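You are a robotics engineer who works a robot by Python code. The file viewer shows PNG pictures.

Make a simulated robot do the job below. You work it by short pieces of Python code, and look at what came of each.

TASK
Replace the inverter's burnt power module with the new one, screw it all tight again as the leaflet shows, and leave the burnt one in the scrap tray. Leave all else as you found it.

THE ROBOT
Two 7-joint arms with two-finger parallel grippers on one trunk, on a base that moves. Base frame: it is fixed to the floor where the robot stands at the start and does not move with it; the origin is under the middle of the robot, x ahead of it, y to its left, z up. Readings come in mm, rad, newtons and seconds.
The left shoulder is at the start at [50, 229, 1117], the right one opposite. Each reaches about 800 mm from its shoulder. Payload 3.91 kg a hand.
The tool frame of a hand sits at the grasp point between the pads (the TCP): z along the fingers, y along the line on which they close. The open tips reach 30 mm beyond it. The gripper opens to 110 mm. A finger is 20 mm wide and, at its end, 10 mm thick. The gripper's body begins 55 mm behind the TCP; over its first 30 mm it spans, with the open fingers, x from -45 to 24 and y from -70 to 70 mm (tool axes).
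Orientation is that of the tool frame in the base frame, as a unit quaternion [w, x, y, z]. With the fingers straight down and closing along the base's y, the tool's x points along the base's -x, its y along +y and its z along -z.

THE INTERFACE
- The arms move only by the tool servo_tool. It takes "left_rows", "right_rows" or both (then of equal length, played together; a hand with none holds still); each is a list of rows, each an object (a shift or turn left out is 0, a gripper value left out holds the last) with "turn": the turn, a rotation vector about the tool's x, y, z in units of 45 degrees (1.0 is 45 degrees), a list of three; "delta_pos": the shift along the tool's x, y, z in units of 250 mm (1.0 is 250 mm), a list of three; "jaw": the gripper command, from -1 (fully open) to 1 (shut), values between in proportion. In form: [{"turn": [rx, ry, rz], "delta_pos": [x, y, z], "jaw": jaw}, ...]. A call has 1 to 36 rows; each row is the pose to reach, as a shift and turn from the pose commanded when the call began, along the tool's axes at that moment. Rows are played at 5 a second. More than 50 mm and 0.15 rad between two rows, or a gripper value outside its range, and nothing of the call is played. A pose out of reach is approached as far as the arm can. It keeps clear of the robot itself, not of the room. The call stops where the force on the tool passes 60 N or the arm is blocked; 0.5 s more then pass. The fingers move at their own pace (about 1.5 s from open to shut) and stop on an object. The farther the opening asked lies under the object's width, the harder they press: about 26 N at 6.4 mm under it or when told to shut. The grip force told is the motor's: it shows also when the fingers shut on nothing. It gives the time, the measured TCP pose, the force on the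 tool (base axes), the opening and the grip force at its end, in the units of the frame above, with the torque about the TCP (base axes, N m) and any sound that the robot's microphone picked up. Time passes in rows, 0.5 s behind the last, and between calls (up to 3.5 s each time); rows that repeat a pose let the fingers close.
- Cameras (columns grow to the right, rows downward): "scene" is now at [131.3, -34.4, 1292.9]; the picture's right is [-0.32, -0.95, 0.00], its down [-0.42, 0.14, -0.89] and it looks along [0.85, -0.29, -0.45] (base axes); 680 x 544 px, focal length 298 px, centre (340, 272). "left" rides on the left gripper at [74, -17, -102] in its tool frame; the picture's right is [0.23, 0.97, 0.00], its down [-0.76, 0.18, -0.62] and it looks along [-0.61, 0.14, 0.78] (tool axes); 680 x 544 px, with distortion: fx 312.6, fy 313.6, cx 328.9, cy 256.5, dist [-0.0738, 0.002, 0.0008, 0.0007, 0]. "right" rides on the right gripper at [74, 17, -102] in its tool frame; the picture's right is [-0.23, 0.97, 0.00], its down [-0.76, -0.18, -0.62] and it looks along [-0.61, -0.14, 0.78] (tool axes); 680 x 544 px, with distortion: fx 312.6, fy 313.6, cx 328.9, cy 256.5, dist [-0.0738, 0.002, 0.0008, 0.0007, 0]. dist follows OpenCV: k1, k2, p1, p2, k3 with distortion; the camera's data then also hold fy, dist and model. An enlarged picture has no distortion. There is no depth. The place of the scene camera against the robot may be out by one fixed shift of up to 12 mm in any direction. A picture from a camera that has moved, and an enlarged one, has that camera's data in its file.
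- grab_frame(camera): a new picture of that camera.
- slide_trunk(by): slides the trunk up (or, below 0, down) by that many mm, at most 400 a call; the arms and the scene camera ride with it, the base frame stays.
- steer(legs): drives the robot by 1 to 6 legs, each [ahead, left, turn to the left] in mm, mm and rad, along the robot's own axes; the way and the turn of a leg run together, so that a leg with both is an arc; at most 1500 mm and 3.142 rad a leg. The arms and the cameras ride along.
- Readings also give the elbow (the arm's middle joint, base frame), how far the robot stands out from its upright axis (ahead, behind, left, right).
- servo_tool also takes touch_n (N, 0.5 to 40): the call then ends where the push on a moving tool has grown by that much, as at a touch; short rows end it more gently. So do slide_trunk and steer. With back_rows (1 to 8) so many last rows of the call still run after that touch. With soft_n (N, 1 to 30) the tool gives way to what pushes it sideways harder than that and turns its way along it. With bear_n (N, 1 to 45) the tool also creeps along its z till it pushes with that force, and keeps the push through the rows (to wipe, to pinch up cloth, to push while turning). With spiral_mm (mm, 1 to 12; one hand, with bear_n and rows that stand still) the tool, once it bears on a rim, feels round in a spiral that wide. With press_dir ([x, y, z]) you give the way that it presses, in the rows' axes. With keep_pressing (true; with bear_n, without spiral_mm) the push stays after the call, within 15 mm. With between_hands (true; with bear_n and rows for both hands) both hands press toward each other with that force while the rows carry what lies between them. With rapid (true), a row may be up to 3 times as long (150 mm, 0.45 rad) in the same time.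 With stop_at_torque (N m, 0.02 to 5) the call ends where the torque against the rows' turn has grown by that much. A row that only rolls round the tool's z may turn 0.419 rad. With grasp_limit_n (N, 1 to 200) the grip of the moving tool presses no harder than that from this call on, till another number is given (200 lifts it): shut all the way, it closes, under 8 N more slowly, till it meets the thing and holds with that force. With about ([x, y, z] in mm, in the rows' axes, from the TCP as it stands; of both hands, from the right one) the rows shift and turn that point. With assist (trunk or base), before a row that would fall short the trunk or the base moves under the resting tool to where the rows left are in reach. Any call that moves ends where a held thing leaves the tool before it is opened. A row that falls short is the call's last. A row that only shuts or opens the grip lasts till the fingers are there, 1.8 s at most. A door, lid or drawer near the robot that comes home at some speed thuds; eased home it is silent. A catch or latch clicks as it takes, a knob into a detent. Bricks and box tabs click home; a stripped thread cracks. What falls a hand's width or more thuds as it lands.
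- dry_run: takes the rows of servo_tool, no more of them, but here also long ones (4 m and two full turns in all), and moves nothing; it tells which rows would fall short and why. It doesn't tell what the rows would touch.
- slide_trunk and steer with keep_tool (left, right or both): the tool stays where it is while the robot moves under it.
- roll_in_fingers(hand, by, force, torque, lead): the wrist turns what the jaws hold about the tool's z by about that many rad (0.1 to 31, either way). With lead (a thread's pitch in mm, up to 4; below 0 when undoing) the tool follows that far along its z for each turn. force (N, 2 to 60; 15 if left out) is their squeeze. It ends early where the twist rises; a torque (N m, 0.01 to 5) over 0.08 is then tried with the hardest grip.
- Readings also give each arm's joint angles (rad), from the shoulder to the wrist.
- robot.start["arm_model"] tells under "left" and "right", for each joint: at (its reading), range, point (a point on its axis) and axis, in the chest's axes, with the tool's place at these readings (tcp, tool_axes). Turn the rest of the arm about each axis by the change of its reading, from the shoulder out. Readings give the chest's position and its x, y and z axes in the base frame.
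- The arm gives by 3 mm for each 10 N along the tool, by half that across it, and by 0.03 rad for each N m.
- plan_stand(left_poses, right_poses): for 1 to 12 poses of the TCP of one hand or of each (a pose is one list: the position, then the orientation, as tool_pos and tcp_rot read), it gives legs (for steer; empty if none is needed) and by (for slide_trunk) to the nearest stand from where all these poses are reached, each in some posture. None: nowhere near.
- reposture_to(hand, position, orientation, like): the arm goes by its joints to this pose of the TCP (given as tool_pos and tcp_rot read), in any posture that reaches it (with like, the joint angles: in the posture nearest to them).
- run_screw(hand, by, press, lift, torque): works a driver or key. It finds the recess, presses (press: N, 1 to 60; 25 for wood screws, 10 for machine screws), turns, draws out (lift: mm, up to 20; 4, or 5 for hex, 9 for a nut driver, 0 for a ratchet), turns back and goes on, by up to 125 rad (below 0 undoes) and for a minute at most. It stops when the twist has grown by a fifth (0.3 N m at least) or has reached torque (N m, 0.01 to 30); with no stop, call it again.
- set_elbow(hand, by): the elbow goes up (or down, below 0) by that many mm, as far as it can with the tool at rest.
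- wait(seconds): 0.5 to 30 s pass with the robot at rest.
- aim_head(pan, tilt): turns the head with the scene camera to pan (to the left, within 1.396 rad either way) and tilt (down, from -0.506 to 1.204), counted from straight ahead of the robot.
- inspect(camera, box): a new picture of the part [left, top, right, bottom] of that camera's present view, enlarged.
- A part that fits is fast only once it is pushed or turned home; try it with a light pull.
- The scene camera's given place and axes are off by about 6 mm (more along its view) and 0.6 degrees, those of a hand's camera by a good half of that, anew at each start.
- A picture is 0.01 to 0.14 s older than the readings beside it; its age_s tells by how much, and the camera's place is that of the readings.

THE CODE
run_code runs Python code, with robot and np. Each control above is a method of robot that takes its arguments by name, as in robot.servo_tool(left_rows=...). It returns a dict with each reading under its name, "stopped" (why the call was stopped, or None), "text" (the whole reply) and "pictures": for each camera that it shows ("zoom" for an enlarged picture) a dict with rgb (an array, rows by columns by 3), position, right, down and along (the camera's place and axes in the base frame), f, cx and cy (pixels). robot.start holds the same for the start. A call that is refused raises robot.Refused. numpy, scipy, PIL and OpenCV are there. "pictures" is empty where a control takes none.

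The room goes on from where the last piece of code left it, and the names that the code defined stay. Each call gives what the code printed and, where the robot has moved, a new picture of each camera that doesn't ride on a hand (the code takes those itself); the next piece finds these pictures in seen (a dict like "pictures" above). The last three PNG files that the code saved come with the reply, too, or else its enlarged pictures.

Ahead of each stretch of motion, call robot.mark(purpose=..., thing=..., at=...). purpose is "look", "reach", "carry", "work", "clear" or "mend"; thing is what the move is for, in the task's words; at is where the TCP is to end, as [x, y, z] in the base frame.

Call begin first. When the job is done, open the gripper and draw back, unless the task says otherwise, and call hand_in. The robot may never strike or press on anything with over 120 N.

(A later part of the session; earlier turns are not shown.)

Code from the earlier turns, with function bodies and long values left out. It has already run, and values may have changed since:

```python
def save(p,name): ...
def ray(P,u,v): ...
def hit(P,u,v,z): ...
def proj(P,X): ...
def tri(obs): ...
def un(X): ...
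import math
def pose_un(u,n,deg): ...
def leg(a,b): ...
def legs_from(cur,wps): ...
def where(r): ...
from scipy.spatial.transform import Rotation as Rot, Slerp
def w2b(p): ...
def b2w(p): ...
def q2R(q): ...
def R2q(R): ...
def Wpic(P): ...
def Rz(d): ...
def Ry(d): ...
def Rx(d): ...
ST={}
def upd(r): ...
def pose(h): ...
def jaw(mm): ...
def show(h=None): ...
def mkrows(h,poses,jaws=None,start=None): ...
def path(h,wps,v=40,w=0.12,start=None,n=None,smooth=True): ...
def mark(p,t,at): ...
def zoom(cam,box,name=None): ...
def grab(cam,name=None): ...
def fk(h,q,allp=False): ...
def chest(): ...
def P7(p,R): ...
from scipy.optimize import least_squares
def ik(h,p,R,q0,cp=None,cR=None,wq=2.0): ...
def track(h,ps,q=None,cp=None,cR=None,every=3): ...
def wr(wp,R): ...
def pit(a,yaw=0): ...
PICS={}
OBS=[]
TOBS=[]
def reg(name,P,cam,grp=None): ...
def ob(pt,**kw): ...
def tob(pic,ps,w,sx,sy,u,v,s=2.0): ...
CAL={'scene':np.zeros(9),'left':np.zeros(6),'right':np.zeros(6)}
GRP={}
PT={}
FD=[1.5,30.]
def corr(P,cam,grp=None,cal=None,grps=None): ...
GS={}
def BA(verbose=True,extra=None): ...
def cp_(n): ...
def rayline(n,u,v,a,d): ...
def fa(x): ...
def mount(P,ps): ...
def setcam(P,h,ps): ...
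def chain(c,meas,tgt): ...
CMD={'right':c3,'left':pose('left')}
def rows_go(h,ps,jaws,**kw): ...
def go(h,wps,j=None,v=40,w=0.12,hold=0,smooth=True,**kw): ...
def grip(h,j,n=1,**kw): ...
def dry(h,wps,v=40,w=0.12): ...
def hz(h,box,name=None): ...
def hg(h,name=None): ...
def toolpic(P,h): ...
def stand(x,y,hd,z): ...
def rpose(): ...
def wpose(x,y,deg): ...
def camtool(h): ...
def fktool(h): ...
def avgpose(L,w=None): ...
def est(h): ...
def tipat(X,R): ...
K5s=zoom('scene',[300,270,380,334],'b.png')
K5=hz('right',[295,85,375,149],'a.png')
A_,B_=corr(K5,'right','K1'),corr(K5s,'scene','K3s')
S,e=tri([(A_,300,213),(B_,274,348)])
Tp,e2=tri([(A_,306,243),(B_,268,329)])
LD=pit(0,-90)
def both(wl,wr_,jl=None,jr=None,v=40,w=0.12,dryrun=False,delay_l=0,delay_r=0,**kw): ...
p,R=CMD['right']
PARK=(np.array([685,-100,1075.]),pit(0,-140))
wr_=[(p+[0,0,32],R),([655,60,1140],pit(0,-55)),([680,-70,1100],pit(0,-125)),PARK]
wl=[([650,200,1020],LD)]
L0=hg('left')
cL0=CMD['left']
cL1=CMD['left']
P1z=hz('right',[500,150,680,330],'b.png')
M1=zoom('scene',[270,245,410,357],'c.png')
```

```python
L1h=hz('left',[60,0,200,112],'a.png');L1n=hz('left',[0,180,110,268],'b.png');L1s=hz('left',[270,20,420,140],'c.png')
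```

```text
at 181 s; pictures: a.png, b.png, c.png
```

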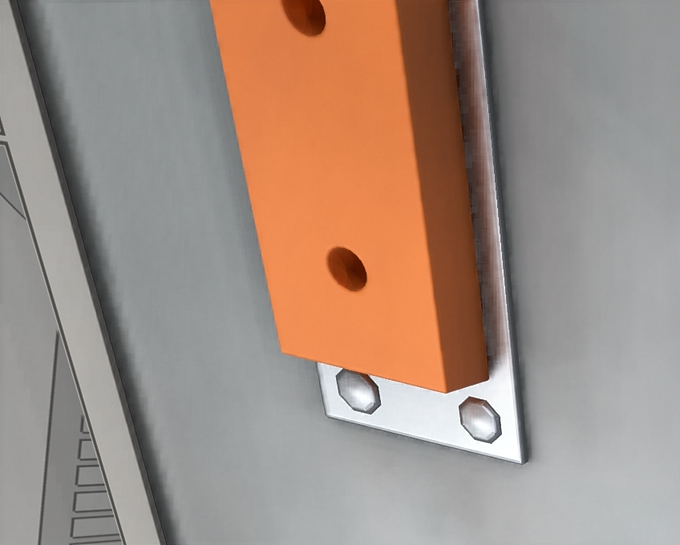

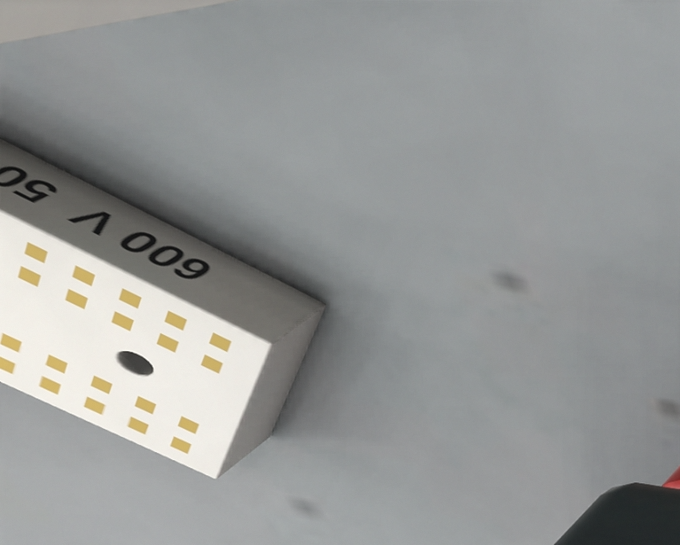

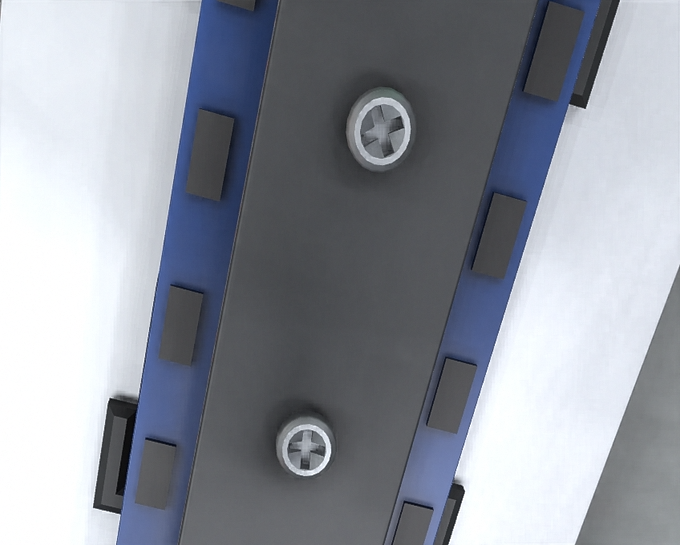

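```python
for n in('L1z','L1h','L1n','L1s'): reg(n,globals()[n],'left','L1')
GS['L1']=[1,1,1,.2,.2,.2];reg('P1z',P1z,'right','P1');GS['P1']=[4,4,4,1.5,1.5,1.5];reg('M1',M1,'scene','M1');GS['M1']=GS['J']
OBS[:]=[o for o in OBS if o[0]!='scR2'];PT.pop('scR2',None)
ob('scL2',L1s=(305,450),M1=(301,313),P1z=(289,252));ob('scR2',L1s=(381,131),M1=(429,313),P1z=(217,209))
ob('pinL',L1z=(306,375),M1=(187,317),P1z=(346,285));ob('pinR',M1=(543,319),P1z=(143,163))
ob('barBL',L1z=(254,389),M1=(160,281),P1z=(320,320));ob('barFL',L1z=(345,407),M1=(153,366),P1z=(398,260));ob('barFR',M1=(578,368));ob('barBR',M1=(569,282))
ob('capF',L1z=(324,467),M1=(99,322),P1z=(448,309));ob('capB',M1=(106,259),P1z=(382,352));ob('tsM',M1=(629,309),P1z=(98,140))
ob('skBL',L1z=(148,413),M1=(83,239),P1z=(240,363),J1=(96,195));ob('skFL',M1=(41,526),P1z=(491,178));ob('skBR',M1=(642,244))
ob('pcbFL',M1=(61,413),P1z=(445,254));ob('pcbFR',P1z=(101,30),M1=(669,416))
ob('hoL',L1h=(347,269),M1=(317,70));ob('hoR',M1=(404,71),L1h=(304,11,4))
ob('hoFL',L1h=(445,393),J1=(263,70));ob('hoBL',L1h=(282,352),J1=(265,25))
ob('nh1',L1n=(135,362));ob('nc2',L1n=(271,343));ob('nc1',L1n=(217,478))
ob('spot3',L1z=(485,397),P1z=(618,171))
for sx,sy,u,v in[(1,-1,252,398),(1,1,393,429),(-1,1,369,504)]: tob('L1z',cL1,30.1,sx,sy,u,v)
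for sx,sy,u,v in[(1,1,529,363),(1,-1,418,432)]: TOBS.append(('P1z',cL1[0],cL1[1],30.1,sx,sy,u,v,2.0))
reg('L0',L0,'left',None)
for sx,sy,u,v in[(1,-1,211,162),(-1,-1,212,197),(1,1,443,212),(-1,1,428,242)]: tob('L0',cL0,110,sx,sy,u,v,1.0)
import inspect as _i
src=None
def BA(verbose=True,extra=None,showp=None):
    pts=sorted({o[0] for o in OBS});grps=sorted({PICS[o[1]][2] for o in OBS if PICS[o[1]][2]}|{PICS[o[0]][2] for o in TOBS if PICS[o[0]][2]})
    for p in pts:
        if p not in PT: PT[p]=tri([(corr(*PICS[o[1]]),o[2],o[3]) for o in OBS if o[0]==p])[0]
    x0=np.r_[CAL['scene'],CAL['left'],CAL['right'],FD,np.concatenate([GRP.get(g,np.zeros(6)) for g in grps]),np.concatenate([PT[p] for p in pts])]
    def unp(x):
        cal={'scene':x[:9],'left':x[9:15],'right':x[15:21]};k=23
        gg={g:x[k+6*i:k+6*i+6] for i,g in enumerate(grps)};k+=6*len(grps)
        return cal,x[21:23],gg,{p:x[k+3*i:k+3*i+3] for i,p in enumerate(pts)}
    used={o[1] for o in OBS}|{o[0] for o in TOBS}
    own=[np.linalg.norm(PICS[o[0]][0]['position']-o[1])<135 for o in TOBS]
    def f(x):
        cal,fd,gg,pp=unp(x);C={n:corr(*PICS[n],cal,gg) for n in used};r=[]
        for p,n,u,v,s in OBS: r+=list((proj(C[n],pp[p])-[u,v])/s)
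        for ow,(n,p,R,w,sx,sy,u,v,s) in zip(own,TOBS):
            Cn=corr(PICS[n][0],PICS[n][1],None,cal,gg) if ow else C[n]
            r+=list((proj(Cn,p+R@[10*sx,sy*(w/2+fd[0]),fd[1]])-[u,v])/s)
        r+=list(cal['scene']/[8,8,8,4,4,6,6,6,6])+list(cal['left']/[5,5,5,2.5,2.5,3.5])+list(cal['right']/[5,5,5,2.5,2.5,3.5])+[(fd[0]-1.5)/1,(fd[1]-30)/.5]
        for g in grps: r+=list(gg[g]/GS.get(g,[1,1,1,.3,.3,.3]))
        if extra: r+=list(extra(pp))
        return np.array(r)
    s=least_squares(f,x0,loss='soft_l1',f_scale=2,x_scale='jac',max_nfev=15);cal,fd,gg,pp=unp(s.x);CAL.update(cal);GRP.update(gg);PT.update(pp);FD[:]=fd
    cov=np.linalg.pinv(s.jac.T@s.jac);sd=np.sqrt(np.diag(cov));_,_,_,sp=unp(sd)
    if verbose:
        print(CAL,np.array(FD),'cost',round(s.cost,1),'n',len(s.fun));print('sd',sd[:21].round(1))
        for p in (showp or pts): print(p,PT[p].round(1),sp[p].round(1))
        res=s.fun[:2*(len(OBS)+len(TOBS))].reshape(-1,2)
        for o,e in zip([o[:2] for o in OBS]+[(o[0],o[4],o[5]) for o in TOBS],res):
            if np.abs(e).max()>2: print('  res',o,e)
import time;t=time.time();BA();print(time.time()-t,GRP['L1'],GRP['P1'])
```

```text
{'scene': array([-4.117,  3.021, -3.533,  3.128, -0.556, -3.477, -2.505, -4.273,  2.265]), 'left': array([ 0.778,  2.841,  2.197, -0.553,  1.914, -1.109]), 'right': array([-0.426, -0.869, -3.641, -1.418,  0.107,  2.806])} [ 0.967 29.991] cost 198.7 n 571
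sd [1.8 1.9 1.6 2.3 2.4 2.2 1.6 2.3 3.  3.2 2.8 2.2 0.5 0.6 0.7 2.2 2.  1.9 0.4 0.4 0.6]
barBL [665.1 222.3 915. ] [0.4 0.6 0.7]
barBR [664.8  90.4 915.4] [0.8 0.5 1. ]
barFL [633.8 221.7 914.8] [0.4 0.6 0.7]
barFR [634.   90.5 914.4] [0.4 0.4 0.7]
capB [661.9 237.3 931.2] [0.5 0.7 0.7]
capF [637.8 237.1 931.5] [0.4 0.6 0.7]
dhole [ 519.2 -231.5  870.8] [0.9 0.3 0.7]
dtip [ 704.3 -270.4  846.7] [1.1 0.5 0.7]
hoBL [824.7 191.  861.2] [1.7 0.9 2.6]
hoFL [795.3 191.1 861.2] [1.3 0.8 2.2]
hoL [809.8 174.2 861.5] [0.7 0.7 0.9]
hoR [809.6 138.3 861.7] [0.8 0.7 0.9]
nc1 [964.1 421.9 856.7] [2.5 2.1 2. ]
nc2 [938.7 378.4 856.2] [2.2 1.9 1.9]
nc3 [1011.3  338.7  853.5] [5.3 2.3 3.3]
nc4 [1035.8  382.9  854.4] [5.8 2.8 3.5]
nh1 [969.  390.5 856.1] [2.6 2.  2. ]
nh2 [1005.8  371.3  854.8] [5.3 2.5 3.4]
pcbBR [674.8  61.5 903. ] [0.5 0.5 0.7]
pcbFL [624.  250.8 902.6] [0.5 0.7 0.8]
pcbFR [624.   61.5 903. ] [0.4 0.4 0.6]
pinL [649.7 212.3 917.6] [0.4 0.6 0.7]
pinR [649.6 100.4 917.7] [0.4 0.4 0.6]
plBR [703.6  36.6 842.6] [0.6 0.5 0.8]
plFL [595.1 275.4 842.4] [0.8 0.9 1.2]
plFR [595.3  36.9 841.9] [0.5 0.5 0.7]
scL [649.7 176.4 918.9] [0.6 0.5 0.9]
scL2 [649.6 176.4 919.7] [0.3 0.5 0.8]
scR [649.9 136.6 918.7] [0.4 0.4 0.7]
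scR2 [649.6 136.3 920.4] [0.3 0.5 0.8]
skBL [703.9 255.6 885. ] [0.6 0.8 1. ]
skBR [703.7  56.8 884.6] [0.5 0.5 0.7]
skFL [595.1 255.7 884.3] [0.5 0.7 0.8]
skFR [595.2  56.9 884.5] [0.5 0.5 0.6]
spot1 [ 501.7 -186.2  839.8] [1.  0.4 0.9]
spot2 [ 712.3 -181.3  839.4] [1.4 0.4 0.9]
spot3 [584.1 188.2 957. ] [0.6 2.  1.9]
stand [ 870.7 -141.6  842.9] [3.1 0.8 1.4]
trBL [883.6 544.6 873.4] [10.2  8.1  7.5]
trBR [853.4 382.9 874.9] [8.3 4.6 6.4]
trFL [760.3 565.7 873.5] [6.8 7.1 6.3]
trFR [731.6 404.5 872.6] [5.5 4.2 5.5]
tsM [649.6  74.5 924.1] [0.5 0.5 0.7]
  res ('pcbFR', 'Z2') [-3.007 -1.909]
  res ('plFR', 'K1') [ 1.238 -2.9  ]
  res ('plBR', 'K1') [ 0.345 -2.158]
  res ('skFR', 'K1') [ 1.442 -2.065]
  res ('skBR', 'K1') [ 0.564 -3.149]
  res ('plBR', 'K2') [-0.968  2.309]
  res ('skFR', 'K2') [-0.845  2.945]
  res ('skBR', 'K2') [-0.949  2.49 ]
  res ('pcbFR', 'K2') [-1.469  2.812]
  res ('pcbBR', 'K2') [-0.638  3.079]
  res ('spot3', 'L1z') [48.315  3.482]
  res ('spot3', 'P1z') [-3.244  0.492]
  res ('R1f', -1, 1) [0.176 2.244]
  res ('L0', -1, -1) [-0.36   3.831]
8.047082424163818 [ 0.072  0.474 -0.064 -0.042  0.014  0.09 ] [ 1.14   0.062  4.602 -0.746  0.837  0.072]
at 181 s; pictures: none, as the robot has not moved
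```

```python
OBS[:]=[o for o in OBS if o[0]!='spot3' and o[1]!='K2'];PT.pop('spot3');TOBS[:]=[o for o in TOBS if not(o[0]=='L0' and o[4]==-1 and o[5]==-1)]
BA(showp=['scL2','scR2','barBL','barFL','pinL','pinR','hoL','hoR'])
SL=PT['scL2'].copy()
mark('reach','the left screw',[SL[0],SL[1],946])
go('left',[([SL[0],SL[1],975],LD),([SL[0],SL[1],946.5],LD)],j=jaw(18),v=20,touch_n=4);show('left')
cL2=CMD['left'];w2=ST['left_grip_width']
L2=hz('left',[270,130,400,234],'a.png');P2=hz('right',[540,185,620,265],'b.png');M2=zoom('scene',[300,275,380,339],'c.png');M2['hd']=-20
```

```text
{'scene': array([-4.384,  2.452, -3.049,  3.622, -0.725, -3.329, -2.47 , -4.105,  2.12 ]), 'left': array([ 0.012,  1.311,  1.862, -0.283,  1.503, -0.416]), 'right': array([-1.642, -1.08 , -2.751, -1.407,  0.056,  2.487])} [ 0.947 29.836] cost 53.8 n 553
sd [1.8 1.9 1.6 2.3 2.4 2.2 1.6 2.3 3.  3.2 2.7 2.2 0.5 0.6 0.7 2.2 2.  1.9 0.3 0.4 0.6]
scL2 [649.8 176.5 919.7] [0.3 0.5 0.8]
scR2 [649.7 136.5 920.2] [0.3 0.4 0.8]
barBL [665.1 222.2 915. ] [0.4 0.6 0.7]
barFL [633.8 221.7 914.9] [0.4 0.6 0.7]
pinL [649.7 212.2 917.7] [0.4 0.6 0.7]
pinR [649.5 100.4 917.7] [0.4 0.4 0.6]
hoL [809.8 174.3 861.4] [0.7 0.7 0.9]
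hoR [809.5 138.4 861.5] [0.8 0.7 0.9]
  res ('pcbFR', 'Z2') [-3.041 -1.872]
  res ('R1f', -1, 1) [0.003 2.141]
left p [649.4 177.7 949. ] z [-0.001 -0.002 -1.   ] x [-0.001 -1.     0.002] F [-0.4 -0.3  0.4] T [-0.02 -0.01  0.02] w 18.2 gf 0.2 q [1.587, 0.712, -1.663, 2.187, -1.609, 1.494, 0.251] el [ 702.  472. 1159.]
stopped: None | t 184.6 | ["left joints allow a turn about the tool's z of: [3.142, -2.618]"]
at 185 s; pictures: scene, a.png, b.png, c.png
```

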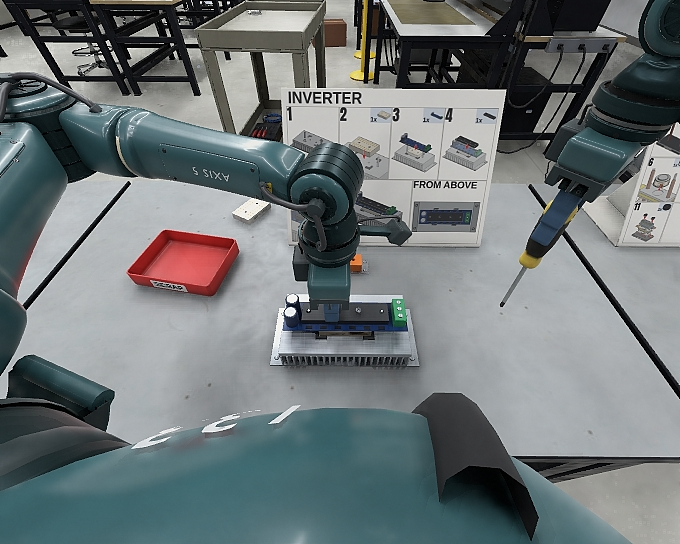

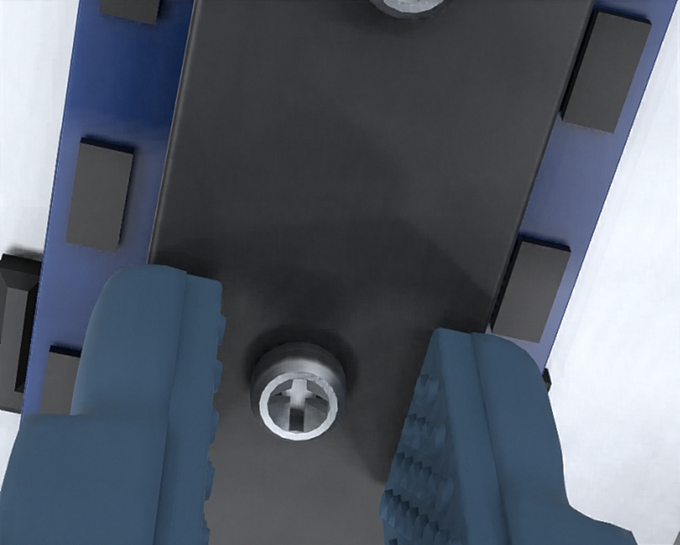

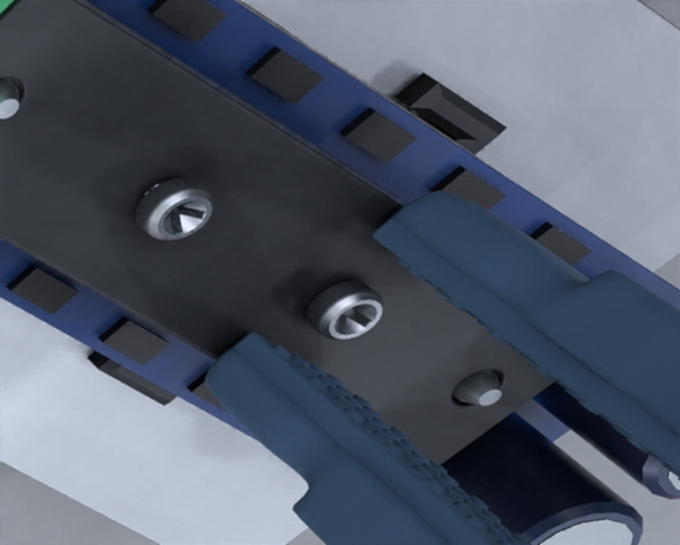

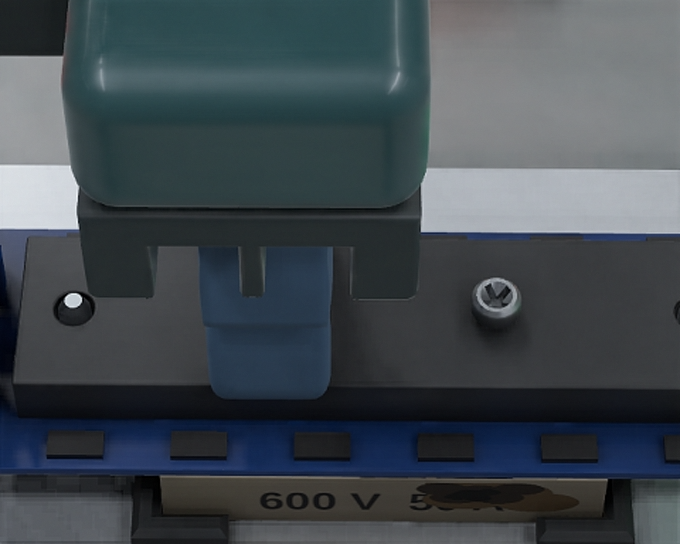

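```python
reg('L2',L2,'left','L2');GS['L2']=[1,1,1,.4,.4,.4];reg('P2',P2,'right','P1');reg('M2',M2,'scene','M2');GS['M2']=GS['J']
ob('scL2',L2=(298,406,2),P2=(355,317,2));ob('scR2',P2=(184,214,2),M2=(498,294));ob('pinL',P2=(489,396,2),M2=(73,301));ob('barFL',M2=(13,383));ob('barBL',M2=(27,237))
for sx,sy,u,v in[(1,-1,222,281),(1,1,437,327)]: tob('L2',cL2,w2,sx,sy,u,v,3)
for sx,sy,u,v in[(1,1,373,236),(1,-1,249,332)]: tob('P2',cL2,w2,sx,sy,u,v,2.5)
BA(showp=['scL2','scR2','barBL','barFL']);print(GRP['L2'],GRP['P1'])
T=toolpic(L2,'left')
for z in(24,25,26,27,28,29): print(hit(T,298,406,z))
print(hit(T,222,281,30),hit(T,437,327,30))
print(est('left')[0],CMD['left'][0])
```

```text
{'scene': array([-3.626,  2.857, -3.664,  3.424, -0.529, -3.337, -2.316, -4.296,  1.416]), 'left': array([ 2.416,  1.829,  1.158, -0.32 ,  1.923, -0.295]), 'right': array([-1.372, -0.276, -3.33 , -1.512,  0.134,  2.616])} [ 0.894 29.697] cost 64.2 n 589
sd [1.8 1.8 1.5 2.2 2.4 2.2 1.6 2.2 2.9 3.2 2.6 2.1 0.4 0.5 0.7 2.2 2.  1.9 0.3 0.4 0.6]
scL2 [650.  176.3 919. ] [0.2 0.4 0.6]
scR2 [649.9 136.2 919.5] [0.2 0.4 0.6]
barBL [665.4 222.1 914.3] [0.4 0.5 0.7]
barFL [634.1 221.7 914.1] [0.3 0.5 0.7]
  res ('pcbFR', 'Z2') [-3.017 -1.859]
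  res ('pcbFR', 'R1s') [1.845 2.112]
  res ('R1f', -1, 1) [0.046 2.265]
  res ('P2', 1, 1) [-2.651 -0.779]
[ 0.203  0.322  0.151 -0.419  0.174  0.142] [-2.99  -1.349  5.001 -0.922 -0.291  1.716]
[ 2.428 -1.285 24.   ]
[ 1.877 -1.162 25.   ]
[ 1.326 -1.038 26.   ]
[ 0.775 -0.915 27.   ]
[ 0.224 -0.791 28.   ]
[-0.327 -0.668 29.   ]
[ 9.906 -9.97  30.   ] [ 9.922  9.94  30.   ]
[649.102 176.478 948.009] [649.777 176.455 946.5  ]
at 185 s; pictures: none, as the robot has not moved
```

```python
p,R=CMD['left'];GS_L=p+[0.7,0,-2.4]
go('left',[(GS_L,LD)],j=jaw(16),v=5,hold=1);show('left')
mark('work','the left screw',GS_L+[0,0,5])
r=upd(robot.roll_in_fingers(hand='left',by=-31,force=15,lead=-0.8));show('left')
L3=zoom('left',[270,130,400,234],'a.png');P3=hz('right',[540,185,620,265],'b.png')
```

```text
left p [649.9 176.8 945.7] z [-0.001 -0.002 -1.   ] x [-0.001 -1.     0.002] F [-0.1 -0.2  2.3] T [ 0.   -0.01 -0.01] w 15.6 gf 0.2 q [1.581, 0.712, -1.667, 2.183, -1.616, 1.492, 0.248] el [ 704.  469. 1161.]
stopped: None | t 185.4 | ["left joints allow a turn about the tool's z of: [3.142, -2.793]"]
left p [649.1 177.8 947.8] z [ 0.013 -0.007 -1.   ] x [0.621 0.783 0.002] F [-0.1 -0.5  0.7] T [ 0.   -0.01 -0.01] w 15.0 gf 0.1 q [1.15, 0.668, -1.204, 2.196, -1.801, 1.829, 2.681] el [ 691.  465. 1063.]
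stopped: None | t 254.1 | ['fingers rolled: -18.151', 'strokes: 7']
at 254 s; pictures: scene, a.png, b.png
```

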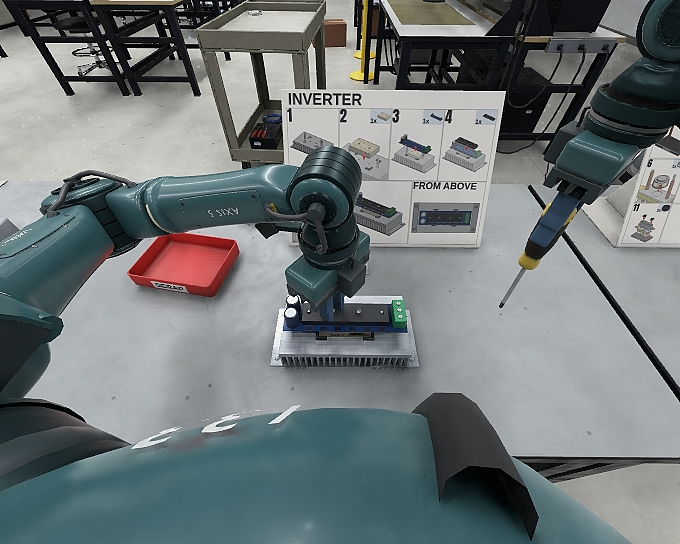

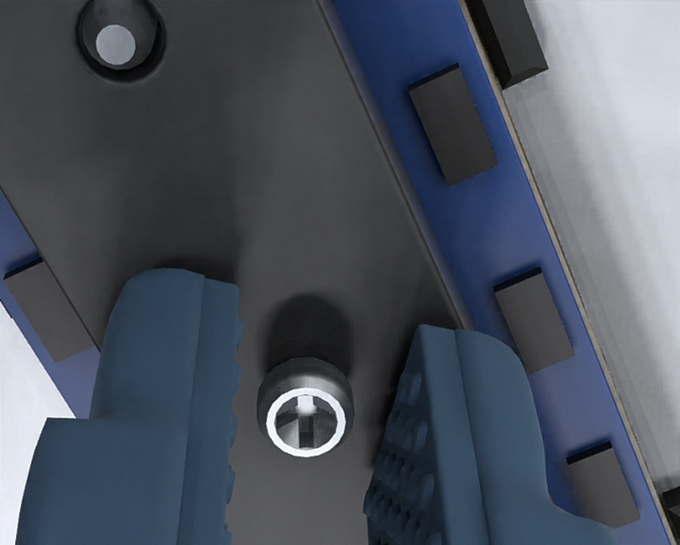

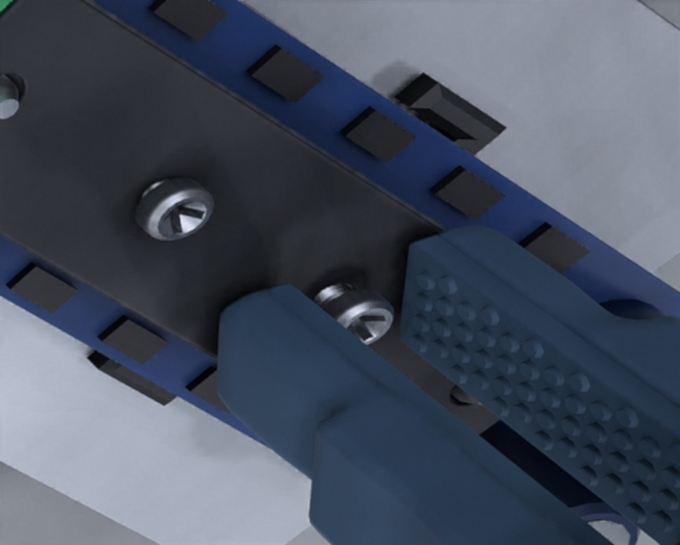

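```python
r=upd(robot.roll_in_fingers(hand='left',by=-31,force=15,lead=-0.8));show('left')
L4=zoom('left',[270,130,400,234],'a.png');P4=hz('right',[540,185,620,265],'b.png')
```

```text
left p [649.8 177.  952.5] z [ 0.016 -0.011 -1.   ] x [0.618 0.786 0.001] F [ 0.6 -0.7 -0.5] T [-0.03 -0.05  0.01] w 8.0 gf 18.5 q [1.194, 0.677, -1.239, 2.197, -1.778, 1.805, 2.697] el [ 692.  468. 1075.]
stopped: it has come off its thread and is still held | t 280.9 | ['fingers rolled: -6.283', 'strokes: 3', 'stopped: it has come off its thread and is still held']
at 281 s; pictures: scene, a.png, b.png
```

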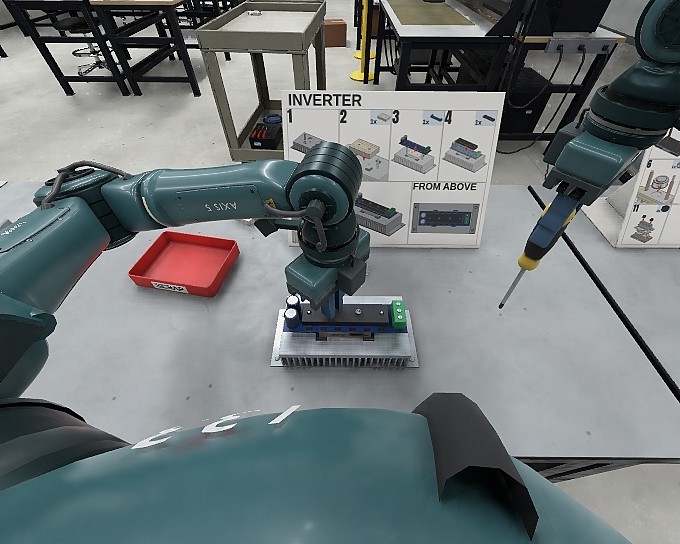

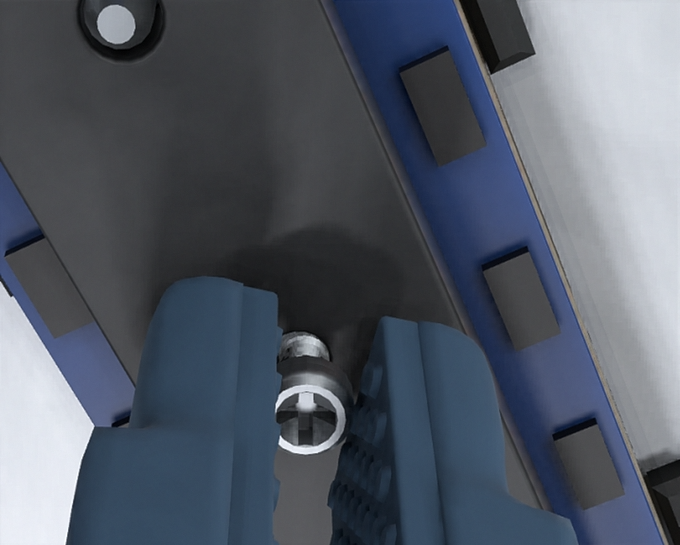

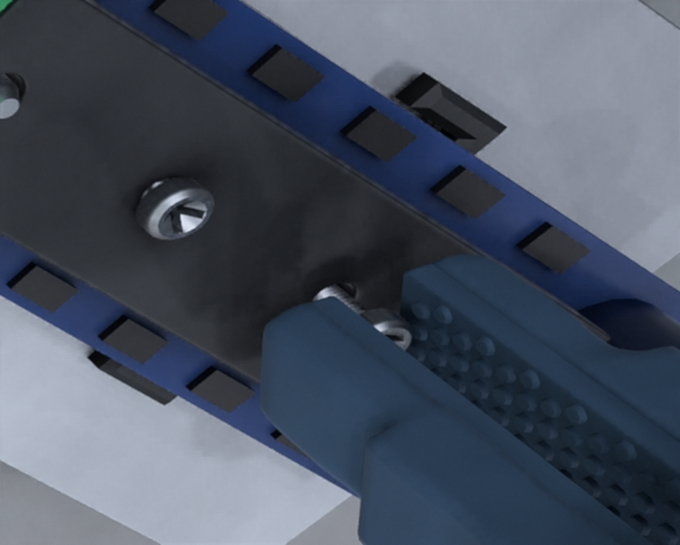

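```python
CMD['left']=est('left');p,R=CMD['left'];print(p,R)
yaw=math.degrees(math.atan2(R[1,0],R[0,0]))
HL=PT['hoL'].copy();HR=PT['hoR'].copy()
mark('carry','the left screw',[HL[0],HL[1],910])
go('left',[(p+[0,0,20],R),(p+[0,0,42],pit(0,yaw))],v=12);show('left')
go('left',[([700,176,1005],pit(0,yaw-50)),([795,174.5,975],pit(0,-80)),([HL[0],HL[1],936],LD)],v=30,w=0.14);show('left')
cL5=CMD['left']
L5=hz('left',[270,110,400,214],'a.png');M5=zoom('scene',[305,220,385,284],'c.png');M5['hd']=-20;P5=hg('right','b.png')
```

```text
[649.348 176.562 952.909] [[ 0.618  0.786  0.017]
 [ 0.786 -0.618 -0.01 ]
 [ 0.003  0.019 -1.   ]]
left p [651.  176.2 995.3] z [ 0.005 -0.004 -1.   ] x [0.62  0.785 0.   ] F [-0.5 -0.8 -0.6] T [ 0.01 -0.02 -0.02] w 8.0 gf 18.7 q [1.391, 0.689, -1.307, 2.187, -1.604, 1.77, 2.728] el [ 705.  466. 1125.]
stopped: None | t 282.4 | ["left joints allow a turn about the tool's z of: [5.585, -0.175]"]
left p [810.4 175.7 938. ] z [ 0.006  0.006 -1.   ] x [ 0.001 -1.    -0.006] F [-0.4  0.2 -0.9] T [-0.03  0.01 -0.02] w 8.0 gf 18.8 q [1.356, 0.653, -1.391, 1.604, -1.745, 1.628, -0.29] el [ 705.  457. 1116.]
stopped: None | t 286.8 | ["left joints allow a turn about the tool's z of: [2.618, -3.316]"]
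at 287 s; pictures: scene, a.png, c.png, b.png
```

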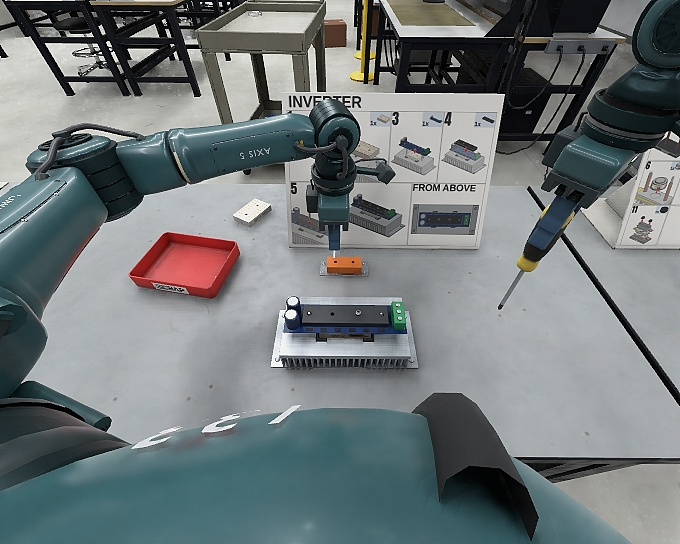

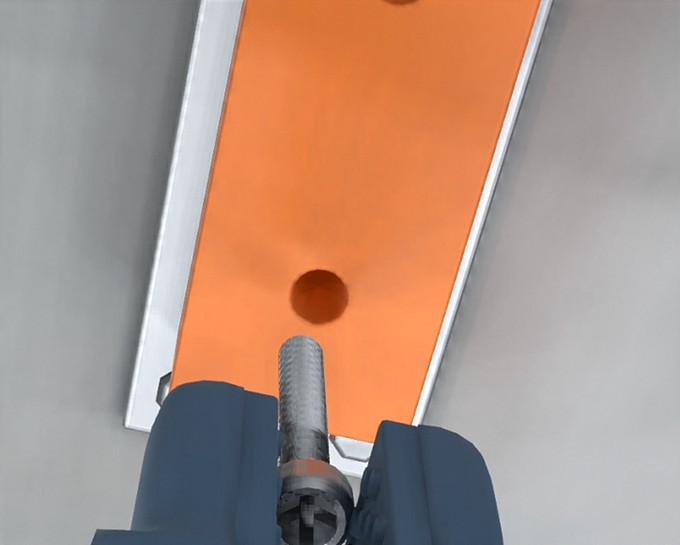

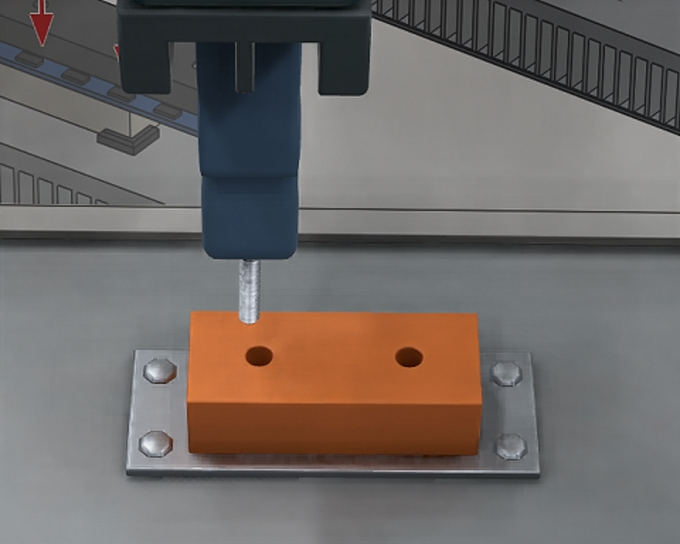

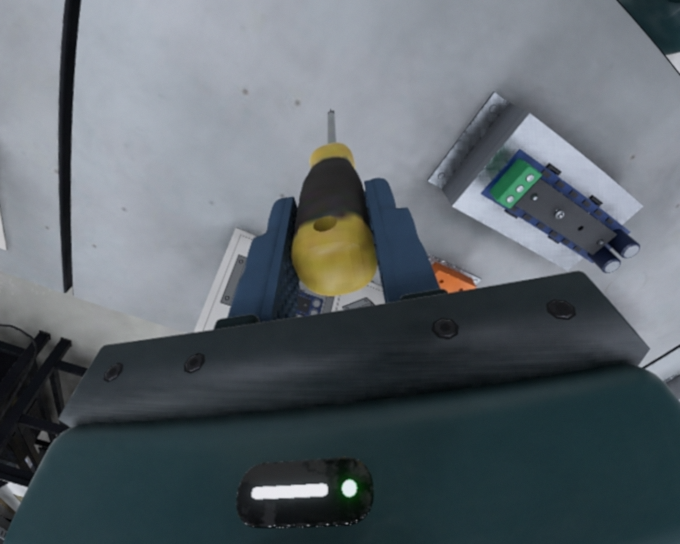

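```python
def rel(Pa,ca,Pb,cb,a_tip,b_tip,a_hole,b_hole,H):
    """shift both cameras so the known point H is hit, then triangulate the tip"""
    out=[]
    for P,c,hh in((Pa,ca,a_hole),(Pb,cb,b_hole)):
        Q=corr(P,c);o,d=ray(Q,*hh);sh=(H-o)-d*((H-o)@d);Q['position']=Q['position']+sh;out.append((Q,sh))
    X,e=tri([(out[0][0],*a_tip),(out[1][0],*b_tip)]);print('tip-hole',(X-H).round(2),'miss',e,'shifts',out[0][1].round(1),out[1][1].round(1));return X-H
d=rel(L5,'left',M5,'scene',(300,357),(250,316),(319,296),(259,355),HL)
T=toolpic(L5,'left')
for z in(60,62,64): print(hit(T,300,357,z))
print(hit(T,312,523,26))
```

```text
tip-hole [ 1.57  2.31 12.05] miss [0.27, 0.27] shifts [1.2 1.8 0.6] [ 0.  -0.2 -0. ]
[ 0.961 -0.879 60.   ]
[ 0.084 -0.681 62.   ]
[-0.793 -0.484 64.   ]
[ 0.202  0.513 26.   ]
at 287 s; pictures: none, as the robot has not moved
```

```python
p,R=CMD['left']
go('left',[(p+[-1.6,-2.3,-9.5],R)],v=8,hold=1)
L6=hz('left',[270,110,400,214],'a.png');M6=zoom('scene',[315,240,365,280],'c.png');M6['hd']=-20;show('left')
```

```text
left p [809.6 172.1 927.2] z [ 0.004  0.007 -1.   ] x [ 0.004 -1.    -0.007] F [0.4 0.7 0.5] T [ 0.01 -0.04  0.03] w 8.0 gf 19.4 q [1.342, 0.646, -1.398, 1.602, -1.759, 1.613, -0.281] el [ 707.  454. 1109.]
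stopped: None | t 287.8 | ["left joints allow a turn about the tool's z of: [2.618, -3.316]"]
at 288 s; pictures: scene, a.png, c.png
```

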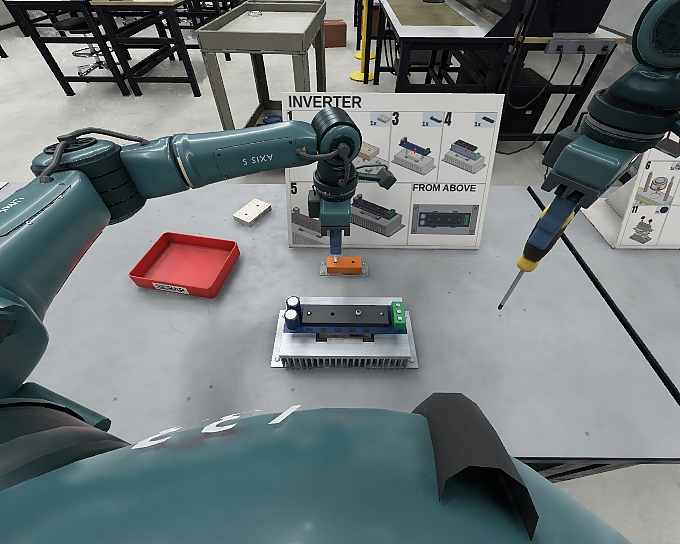

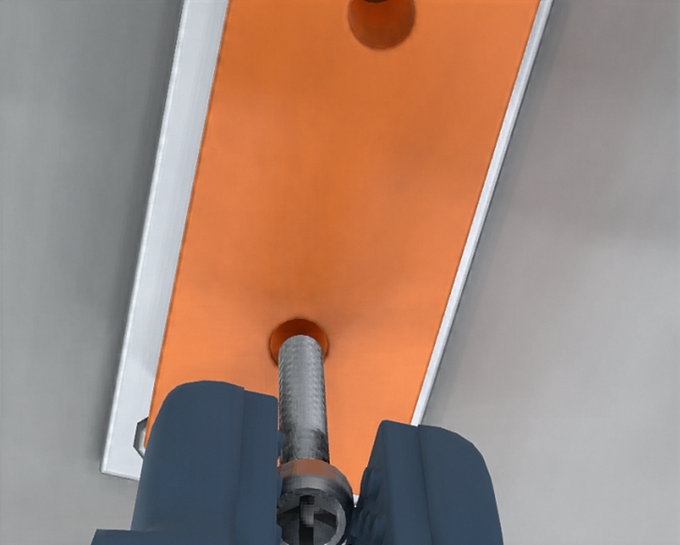

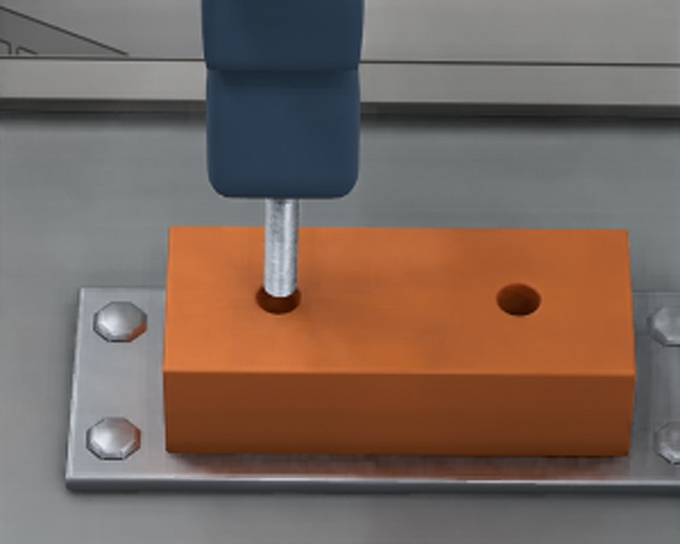

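```python
p,R=CMD['left'];HOLD_L_over=p+[0,0.3,0]
mark('carry','the left screw',p+[0,0,-21])
go('left',[(p+[0,0.3,-2],R),(p+[0,0.3,-23.5],R)],v=2.5,touch_n=2.5);show('left')
M7=zoom('scene',[315,240,365,280],'c.png')
```

```text
left p [810.1 171.9 908.1] z [ 0.004  0.007 -1.   ] x [ 0.004 -1.    -0.007] F [ 0.2 -0.5 -0.6] T [ 0.01 -0.01  0.01] w 8.0 gf 18.8 q [1.309, 0.641, -1.414, 1.587, -1.787, 1.574, -0.29] el [ 704.  452. 1100.]
stopped: stopped in row 12 (left hand): the force on the tool changed by as much as was asked; the commanded pose now lies on the row's line, as far along as the tool got | t 290.7 | ["left joints allow a turn about the tool's z of: [2.618, -3.316]", "stopped in row 12 (left hand): the force on the tool changed by as much as was asked; the commanded pose now lies on the row's line, as far along as the tool got"]
at 291 s; pictures: scene, c.png
```

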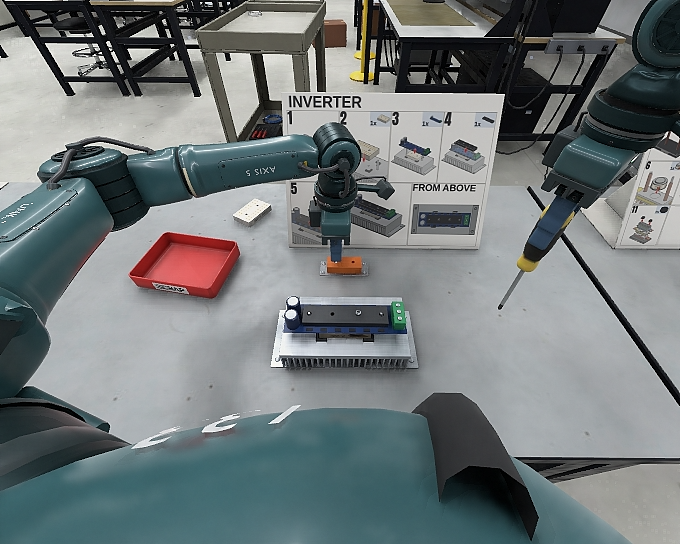

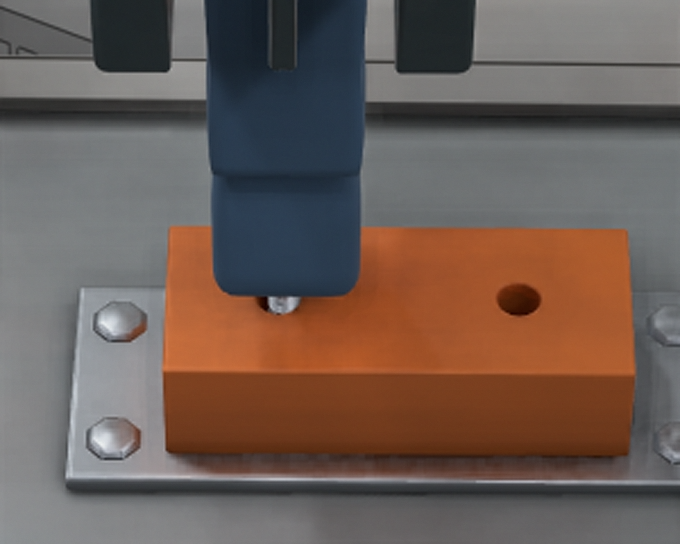

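```python
e=est('left');print(e[0],e[1][:,2],e[1][:,0])
CMD['left']=((e[0]+[HOLD_L_over[0]+1.0,HOLD_L_over[1]+1.0,e[0][2]])/2,e[1]);HOLD_L=CMD['left'];print(HOLD_L[0])
def rows_go(h,ps,jaws,**kw):
    st=CMD[h]
    r=upd(robot.servo_tool(**{h+'_rows':mkrows(h,ps,jaws,start=st)},**kw))
    if r['stopped'] is None and not any(k in kw for k in('bear_n','soft_n')) and 'short' not in r['text']: CMD[h]=(np.array(ps[-1][0],float),ps[-1][1])
    elif r['stopped'] and "on the row's line" in r['stopped']:
        e=est(h);allp=[st]+list(ps);best=None
        for (a,Ra),(b,Rb) in zip(allp[:-1],allp[1:]):
            d=np.array(b)-a;t=np.clip((e[0]-a)@d/max(d@d,1e-9),0,1);x=a+t*d;dist=np.linalg.norm(x-e[0])
            if best is None or dist<best[0]: best=(dist,x,Slerp([0,1],Rot.from_matrix(np.array([Ra,Rb])))(t).as_matrix())
        CMD[h]=(best[1],best[2])
    else: CMD[h]=est(h)
    return r
mark('clear','the left screw',HOLD_L[0]+[0,0,30])
grip('left',jaw(18))
SR=PT['scR2'].copy();p=HOLD_L[0]
mark('reach','the right screw',[SR[0],SR[1],945])
go('left',[(p+[0,0,25],LD),([770,165,975],LD),([665,138,975],LD),([SR[0],SR[1],953],LD)],v=30);show('left')
cL8=CMD['left'];w8=ST['left_grip_width']
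L8=hz('left',[270,130,400,234],'a.png');P8=hz('right',[520,170,600,250],'b.png');M8=zoom('scene',[310,245,400,330],'c.png');M8['hd']=-20
```

```text
[809.884 171.978 907.42 ] [ 0.005  0.005 -1.   ] [ 0.005 -1.    -0.005]
[809.92  172.569 907.42 ]
left p [647.6 136.  954.5] z [-0.003 -0.001 -1.   ] x [-0.004 -1.     0.001] F [-0.2  0.5  0.4] T [-0.01 -0.01  0.  ] w 18.2 gf 0.1 q [1.335, 0.565, -1.393, 2.086, -1.719, 1.707, 0.264] el [ 708.  427. 1107.]
stopped: None | t 293.7 | ["left joints allow a turn about the tool's z of: [3.142, -2.793]"]
at 294 s; pictures: scene, a.png, b.png, c.png
```

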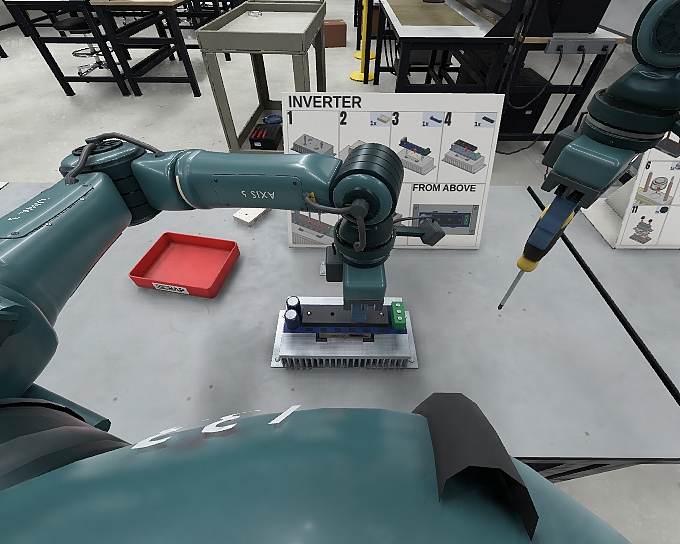

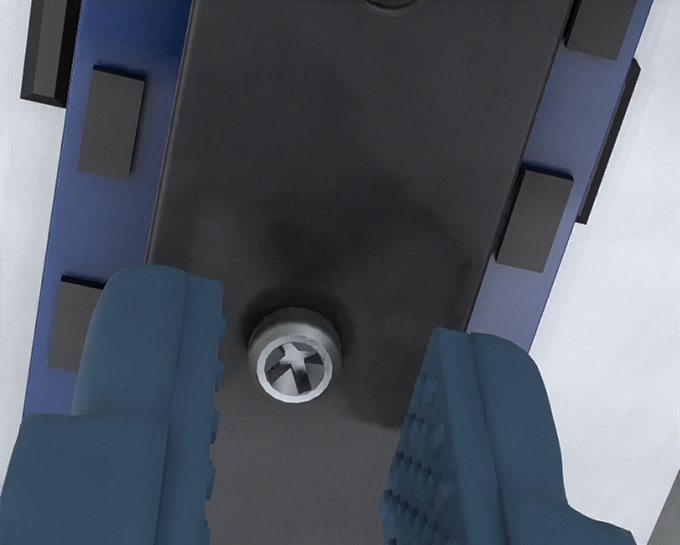

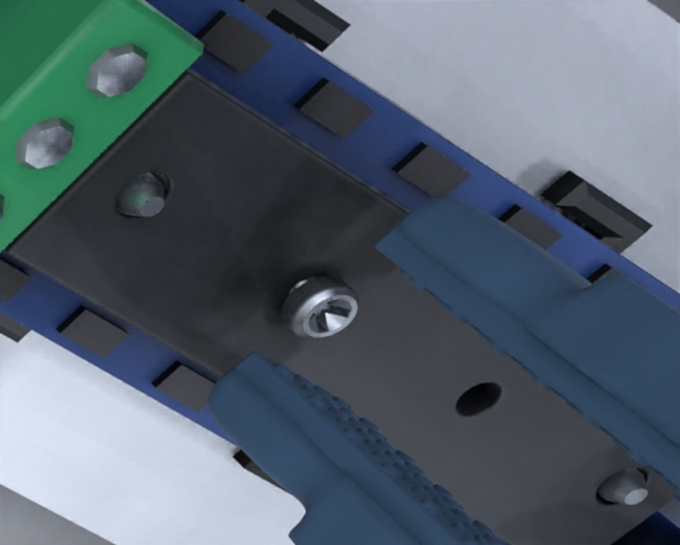

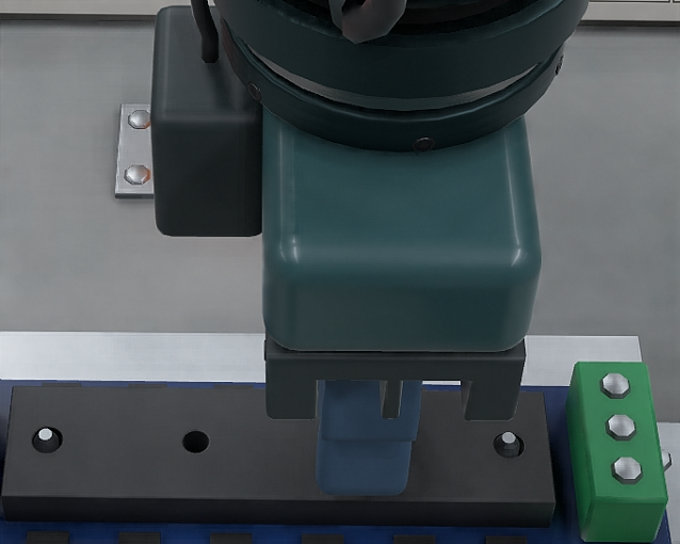

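```python
def align(P,cam,known,grp=None):
    """corrected picture, turned slightly so that the known points fall where they are seen"""
    Q=corr(P,cam,grp);M=np.array([Q['right'],Q['down'],Q['along']]).T
    def mk(x):
        S=dict(Q);S['right'],S['down'],S['along']=(M@Rot.from_rotvec(x[:3]/1000).as_matrix()).T;S['position']=Q['position']+x[3:];return S
    s=least_squares(lambda x:np.r_[np.concatenate([(proj(mk(x),PT[k] if isinstance(k,str) else np.array(k))-v)/1.5 for k,v in known]),x/[4,4,4,1.5,1.5,1.5]],np.zeros(6))
    return mk(s.x)
def handoff(own,others,w,h='left'):
    """own: [(P,point,(u,v))] by the hand's camera; others: [(Q,sx,sy,(u,v))] finger corners. gives true minus commanded place"""
    p,R=CMD[h]
    def f(x):
        r=[]
        for P,k,uv in own:
            Q=corr(P,h);Q['position']=Q['position']+x;r+=list((proj(Q,PT[k] if isinstance(k,str) else np.array(k))-uv)/2.5)
        for Q,sx,sy,uv in others: r+=list((proj(Q,p+x+R@[10*sx,sy*(w/2+FD[0]),FD[1]])-uv)/2.5)
        return np.r_[r,x/2]
    s=least_squares(f,np.zeros(3));print('hand off',s.x.round(2),'res',s.fun.round(1));return s.x
Q8=align(P8,'right',[('scR2',(331,315)),('pinL',(636,495)),('pinR',(152,206)),('tsM',(46,143))],'P1')
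off=handoff([(L8,'scR2',(294,369))],[(Q8,1,1,(376,246)),(Q8,1,-1,(253,351))],w8)
print('bar hole',hit(Q8,478,399,914.2))
```

```text
hand off [-1.1   0.18  1.6 ] res [ 0.4  0.1  0.  -0.6  0.2  0.2 -0.6  0.1  0.8]
bar hole [650.16  175.859 914.2  ]
at 294 s; pictures: none, as the robot has not moved
```

```python
CMD['left']=(CMD['left'][0]+off,CMD['left'][1])
tg=np.array([SR[0],SR[1],945.0])
go('left',[(tg+[0,0,4],LD),(tg,LD)],j=jaw(16),v=5);show('left')
mark('work','the right screw',tg+[0,0,5])
r=upd(robot.roll_in_fingers(hand='left',by=-31,force=15,lead=-0.8));show('left')
L9=zoom('left',[270,130,400,234],'a.png')
```

```text
left p [649.7 136.9 945.8] z [-0.003 -0.001 -1.   ] x [-0.004 -1.     0.001] F [-0.6  0.3  3.9] T [-0.02 -0.03  0.03] w 15.5 gf 0.1 q [1.319, 0.567, -1.407, 2.077, -1.742, 1.691, 0.253] el [ 709.  429. 1100.]
stopped: None | t 294.5 | ["left joints allow a turn about the tool's z of: [3.142, -2.793]"]
left p [650.5 137.4 947.4] z [ 0.004 -0.009 -1.   ] x [ 0.628  0.778 -0.004] F [-0.2 -0.4 -0.2] T [-0.01 -0.02  0.04] w 14.8 gf 0.1 q [1.232, 0.546, -1.283, 2.087, -1.78, 1.796, 2.716] el [ 703.  423. 1071.]
stopped: None | t 362.5 | ['fingers rolled: -18.151', 'strokes: 7']
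at 363 s; pictures: scene, a.png
```

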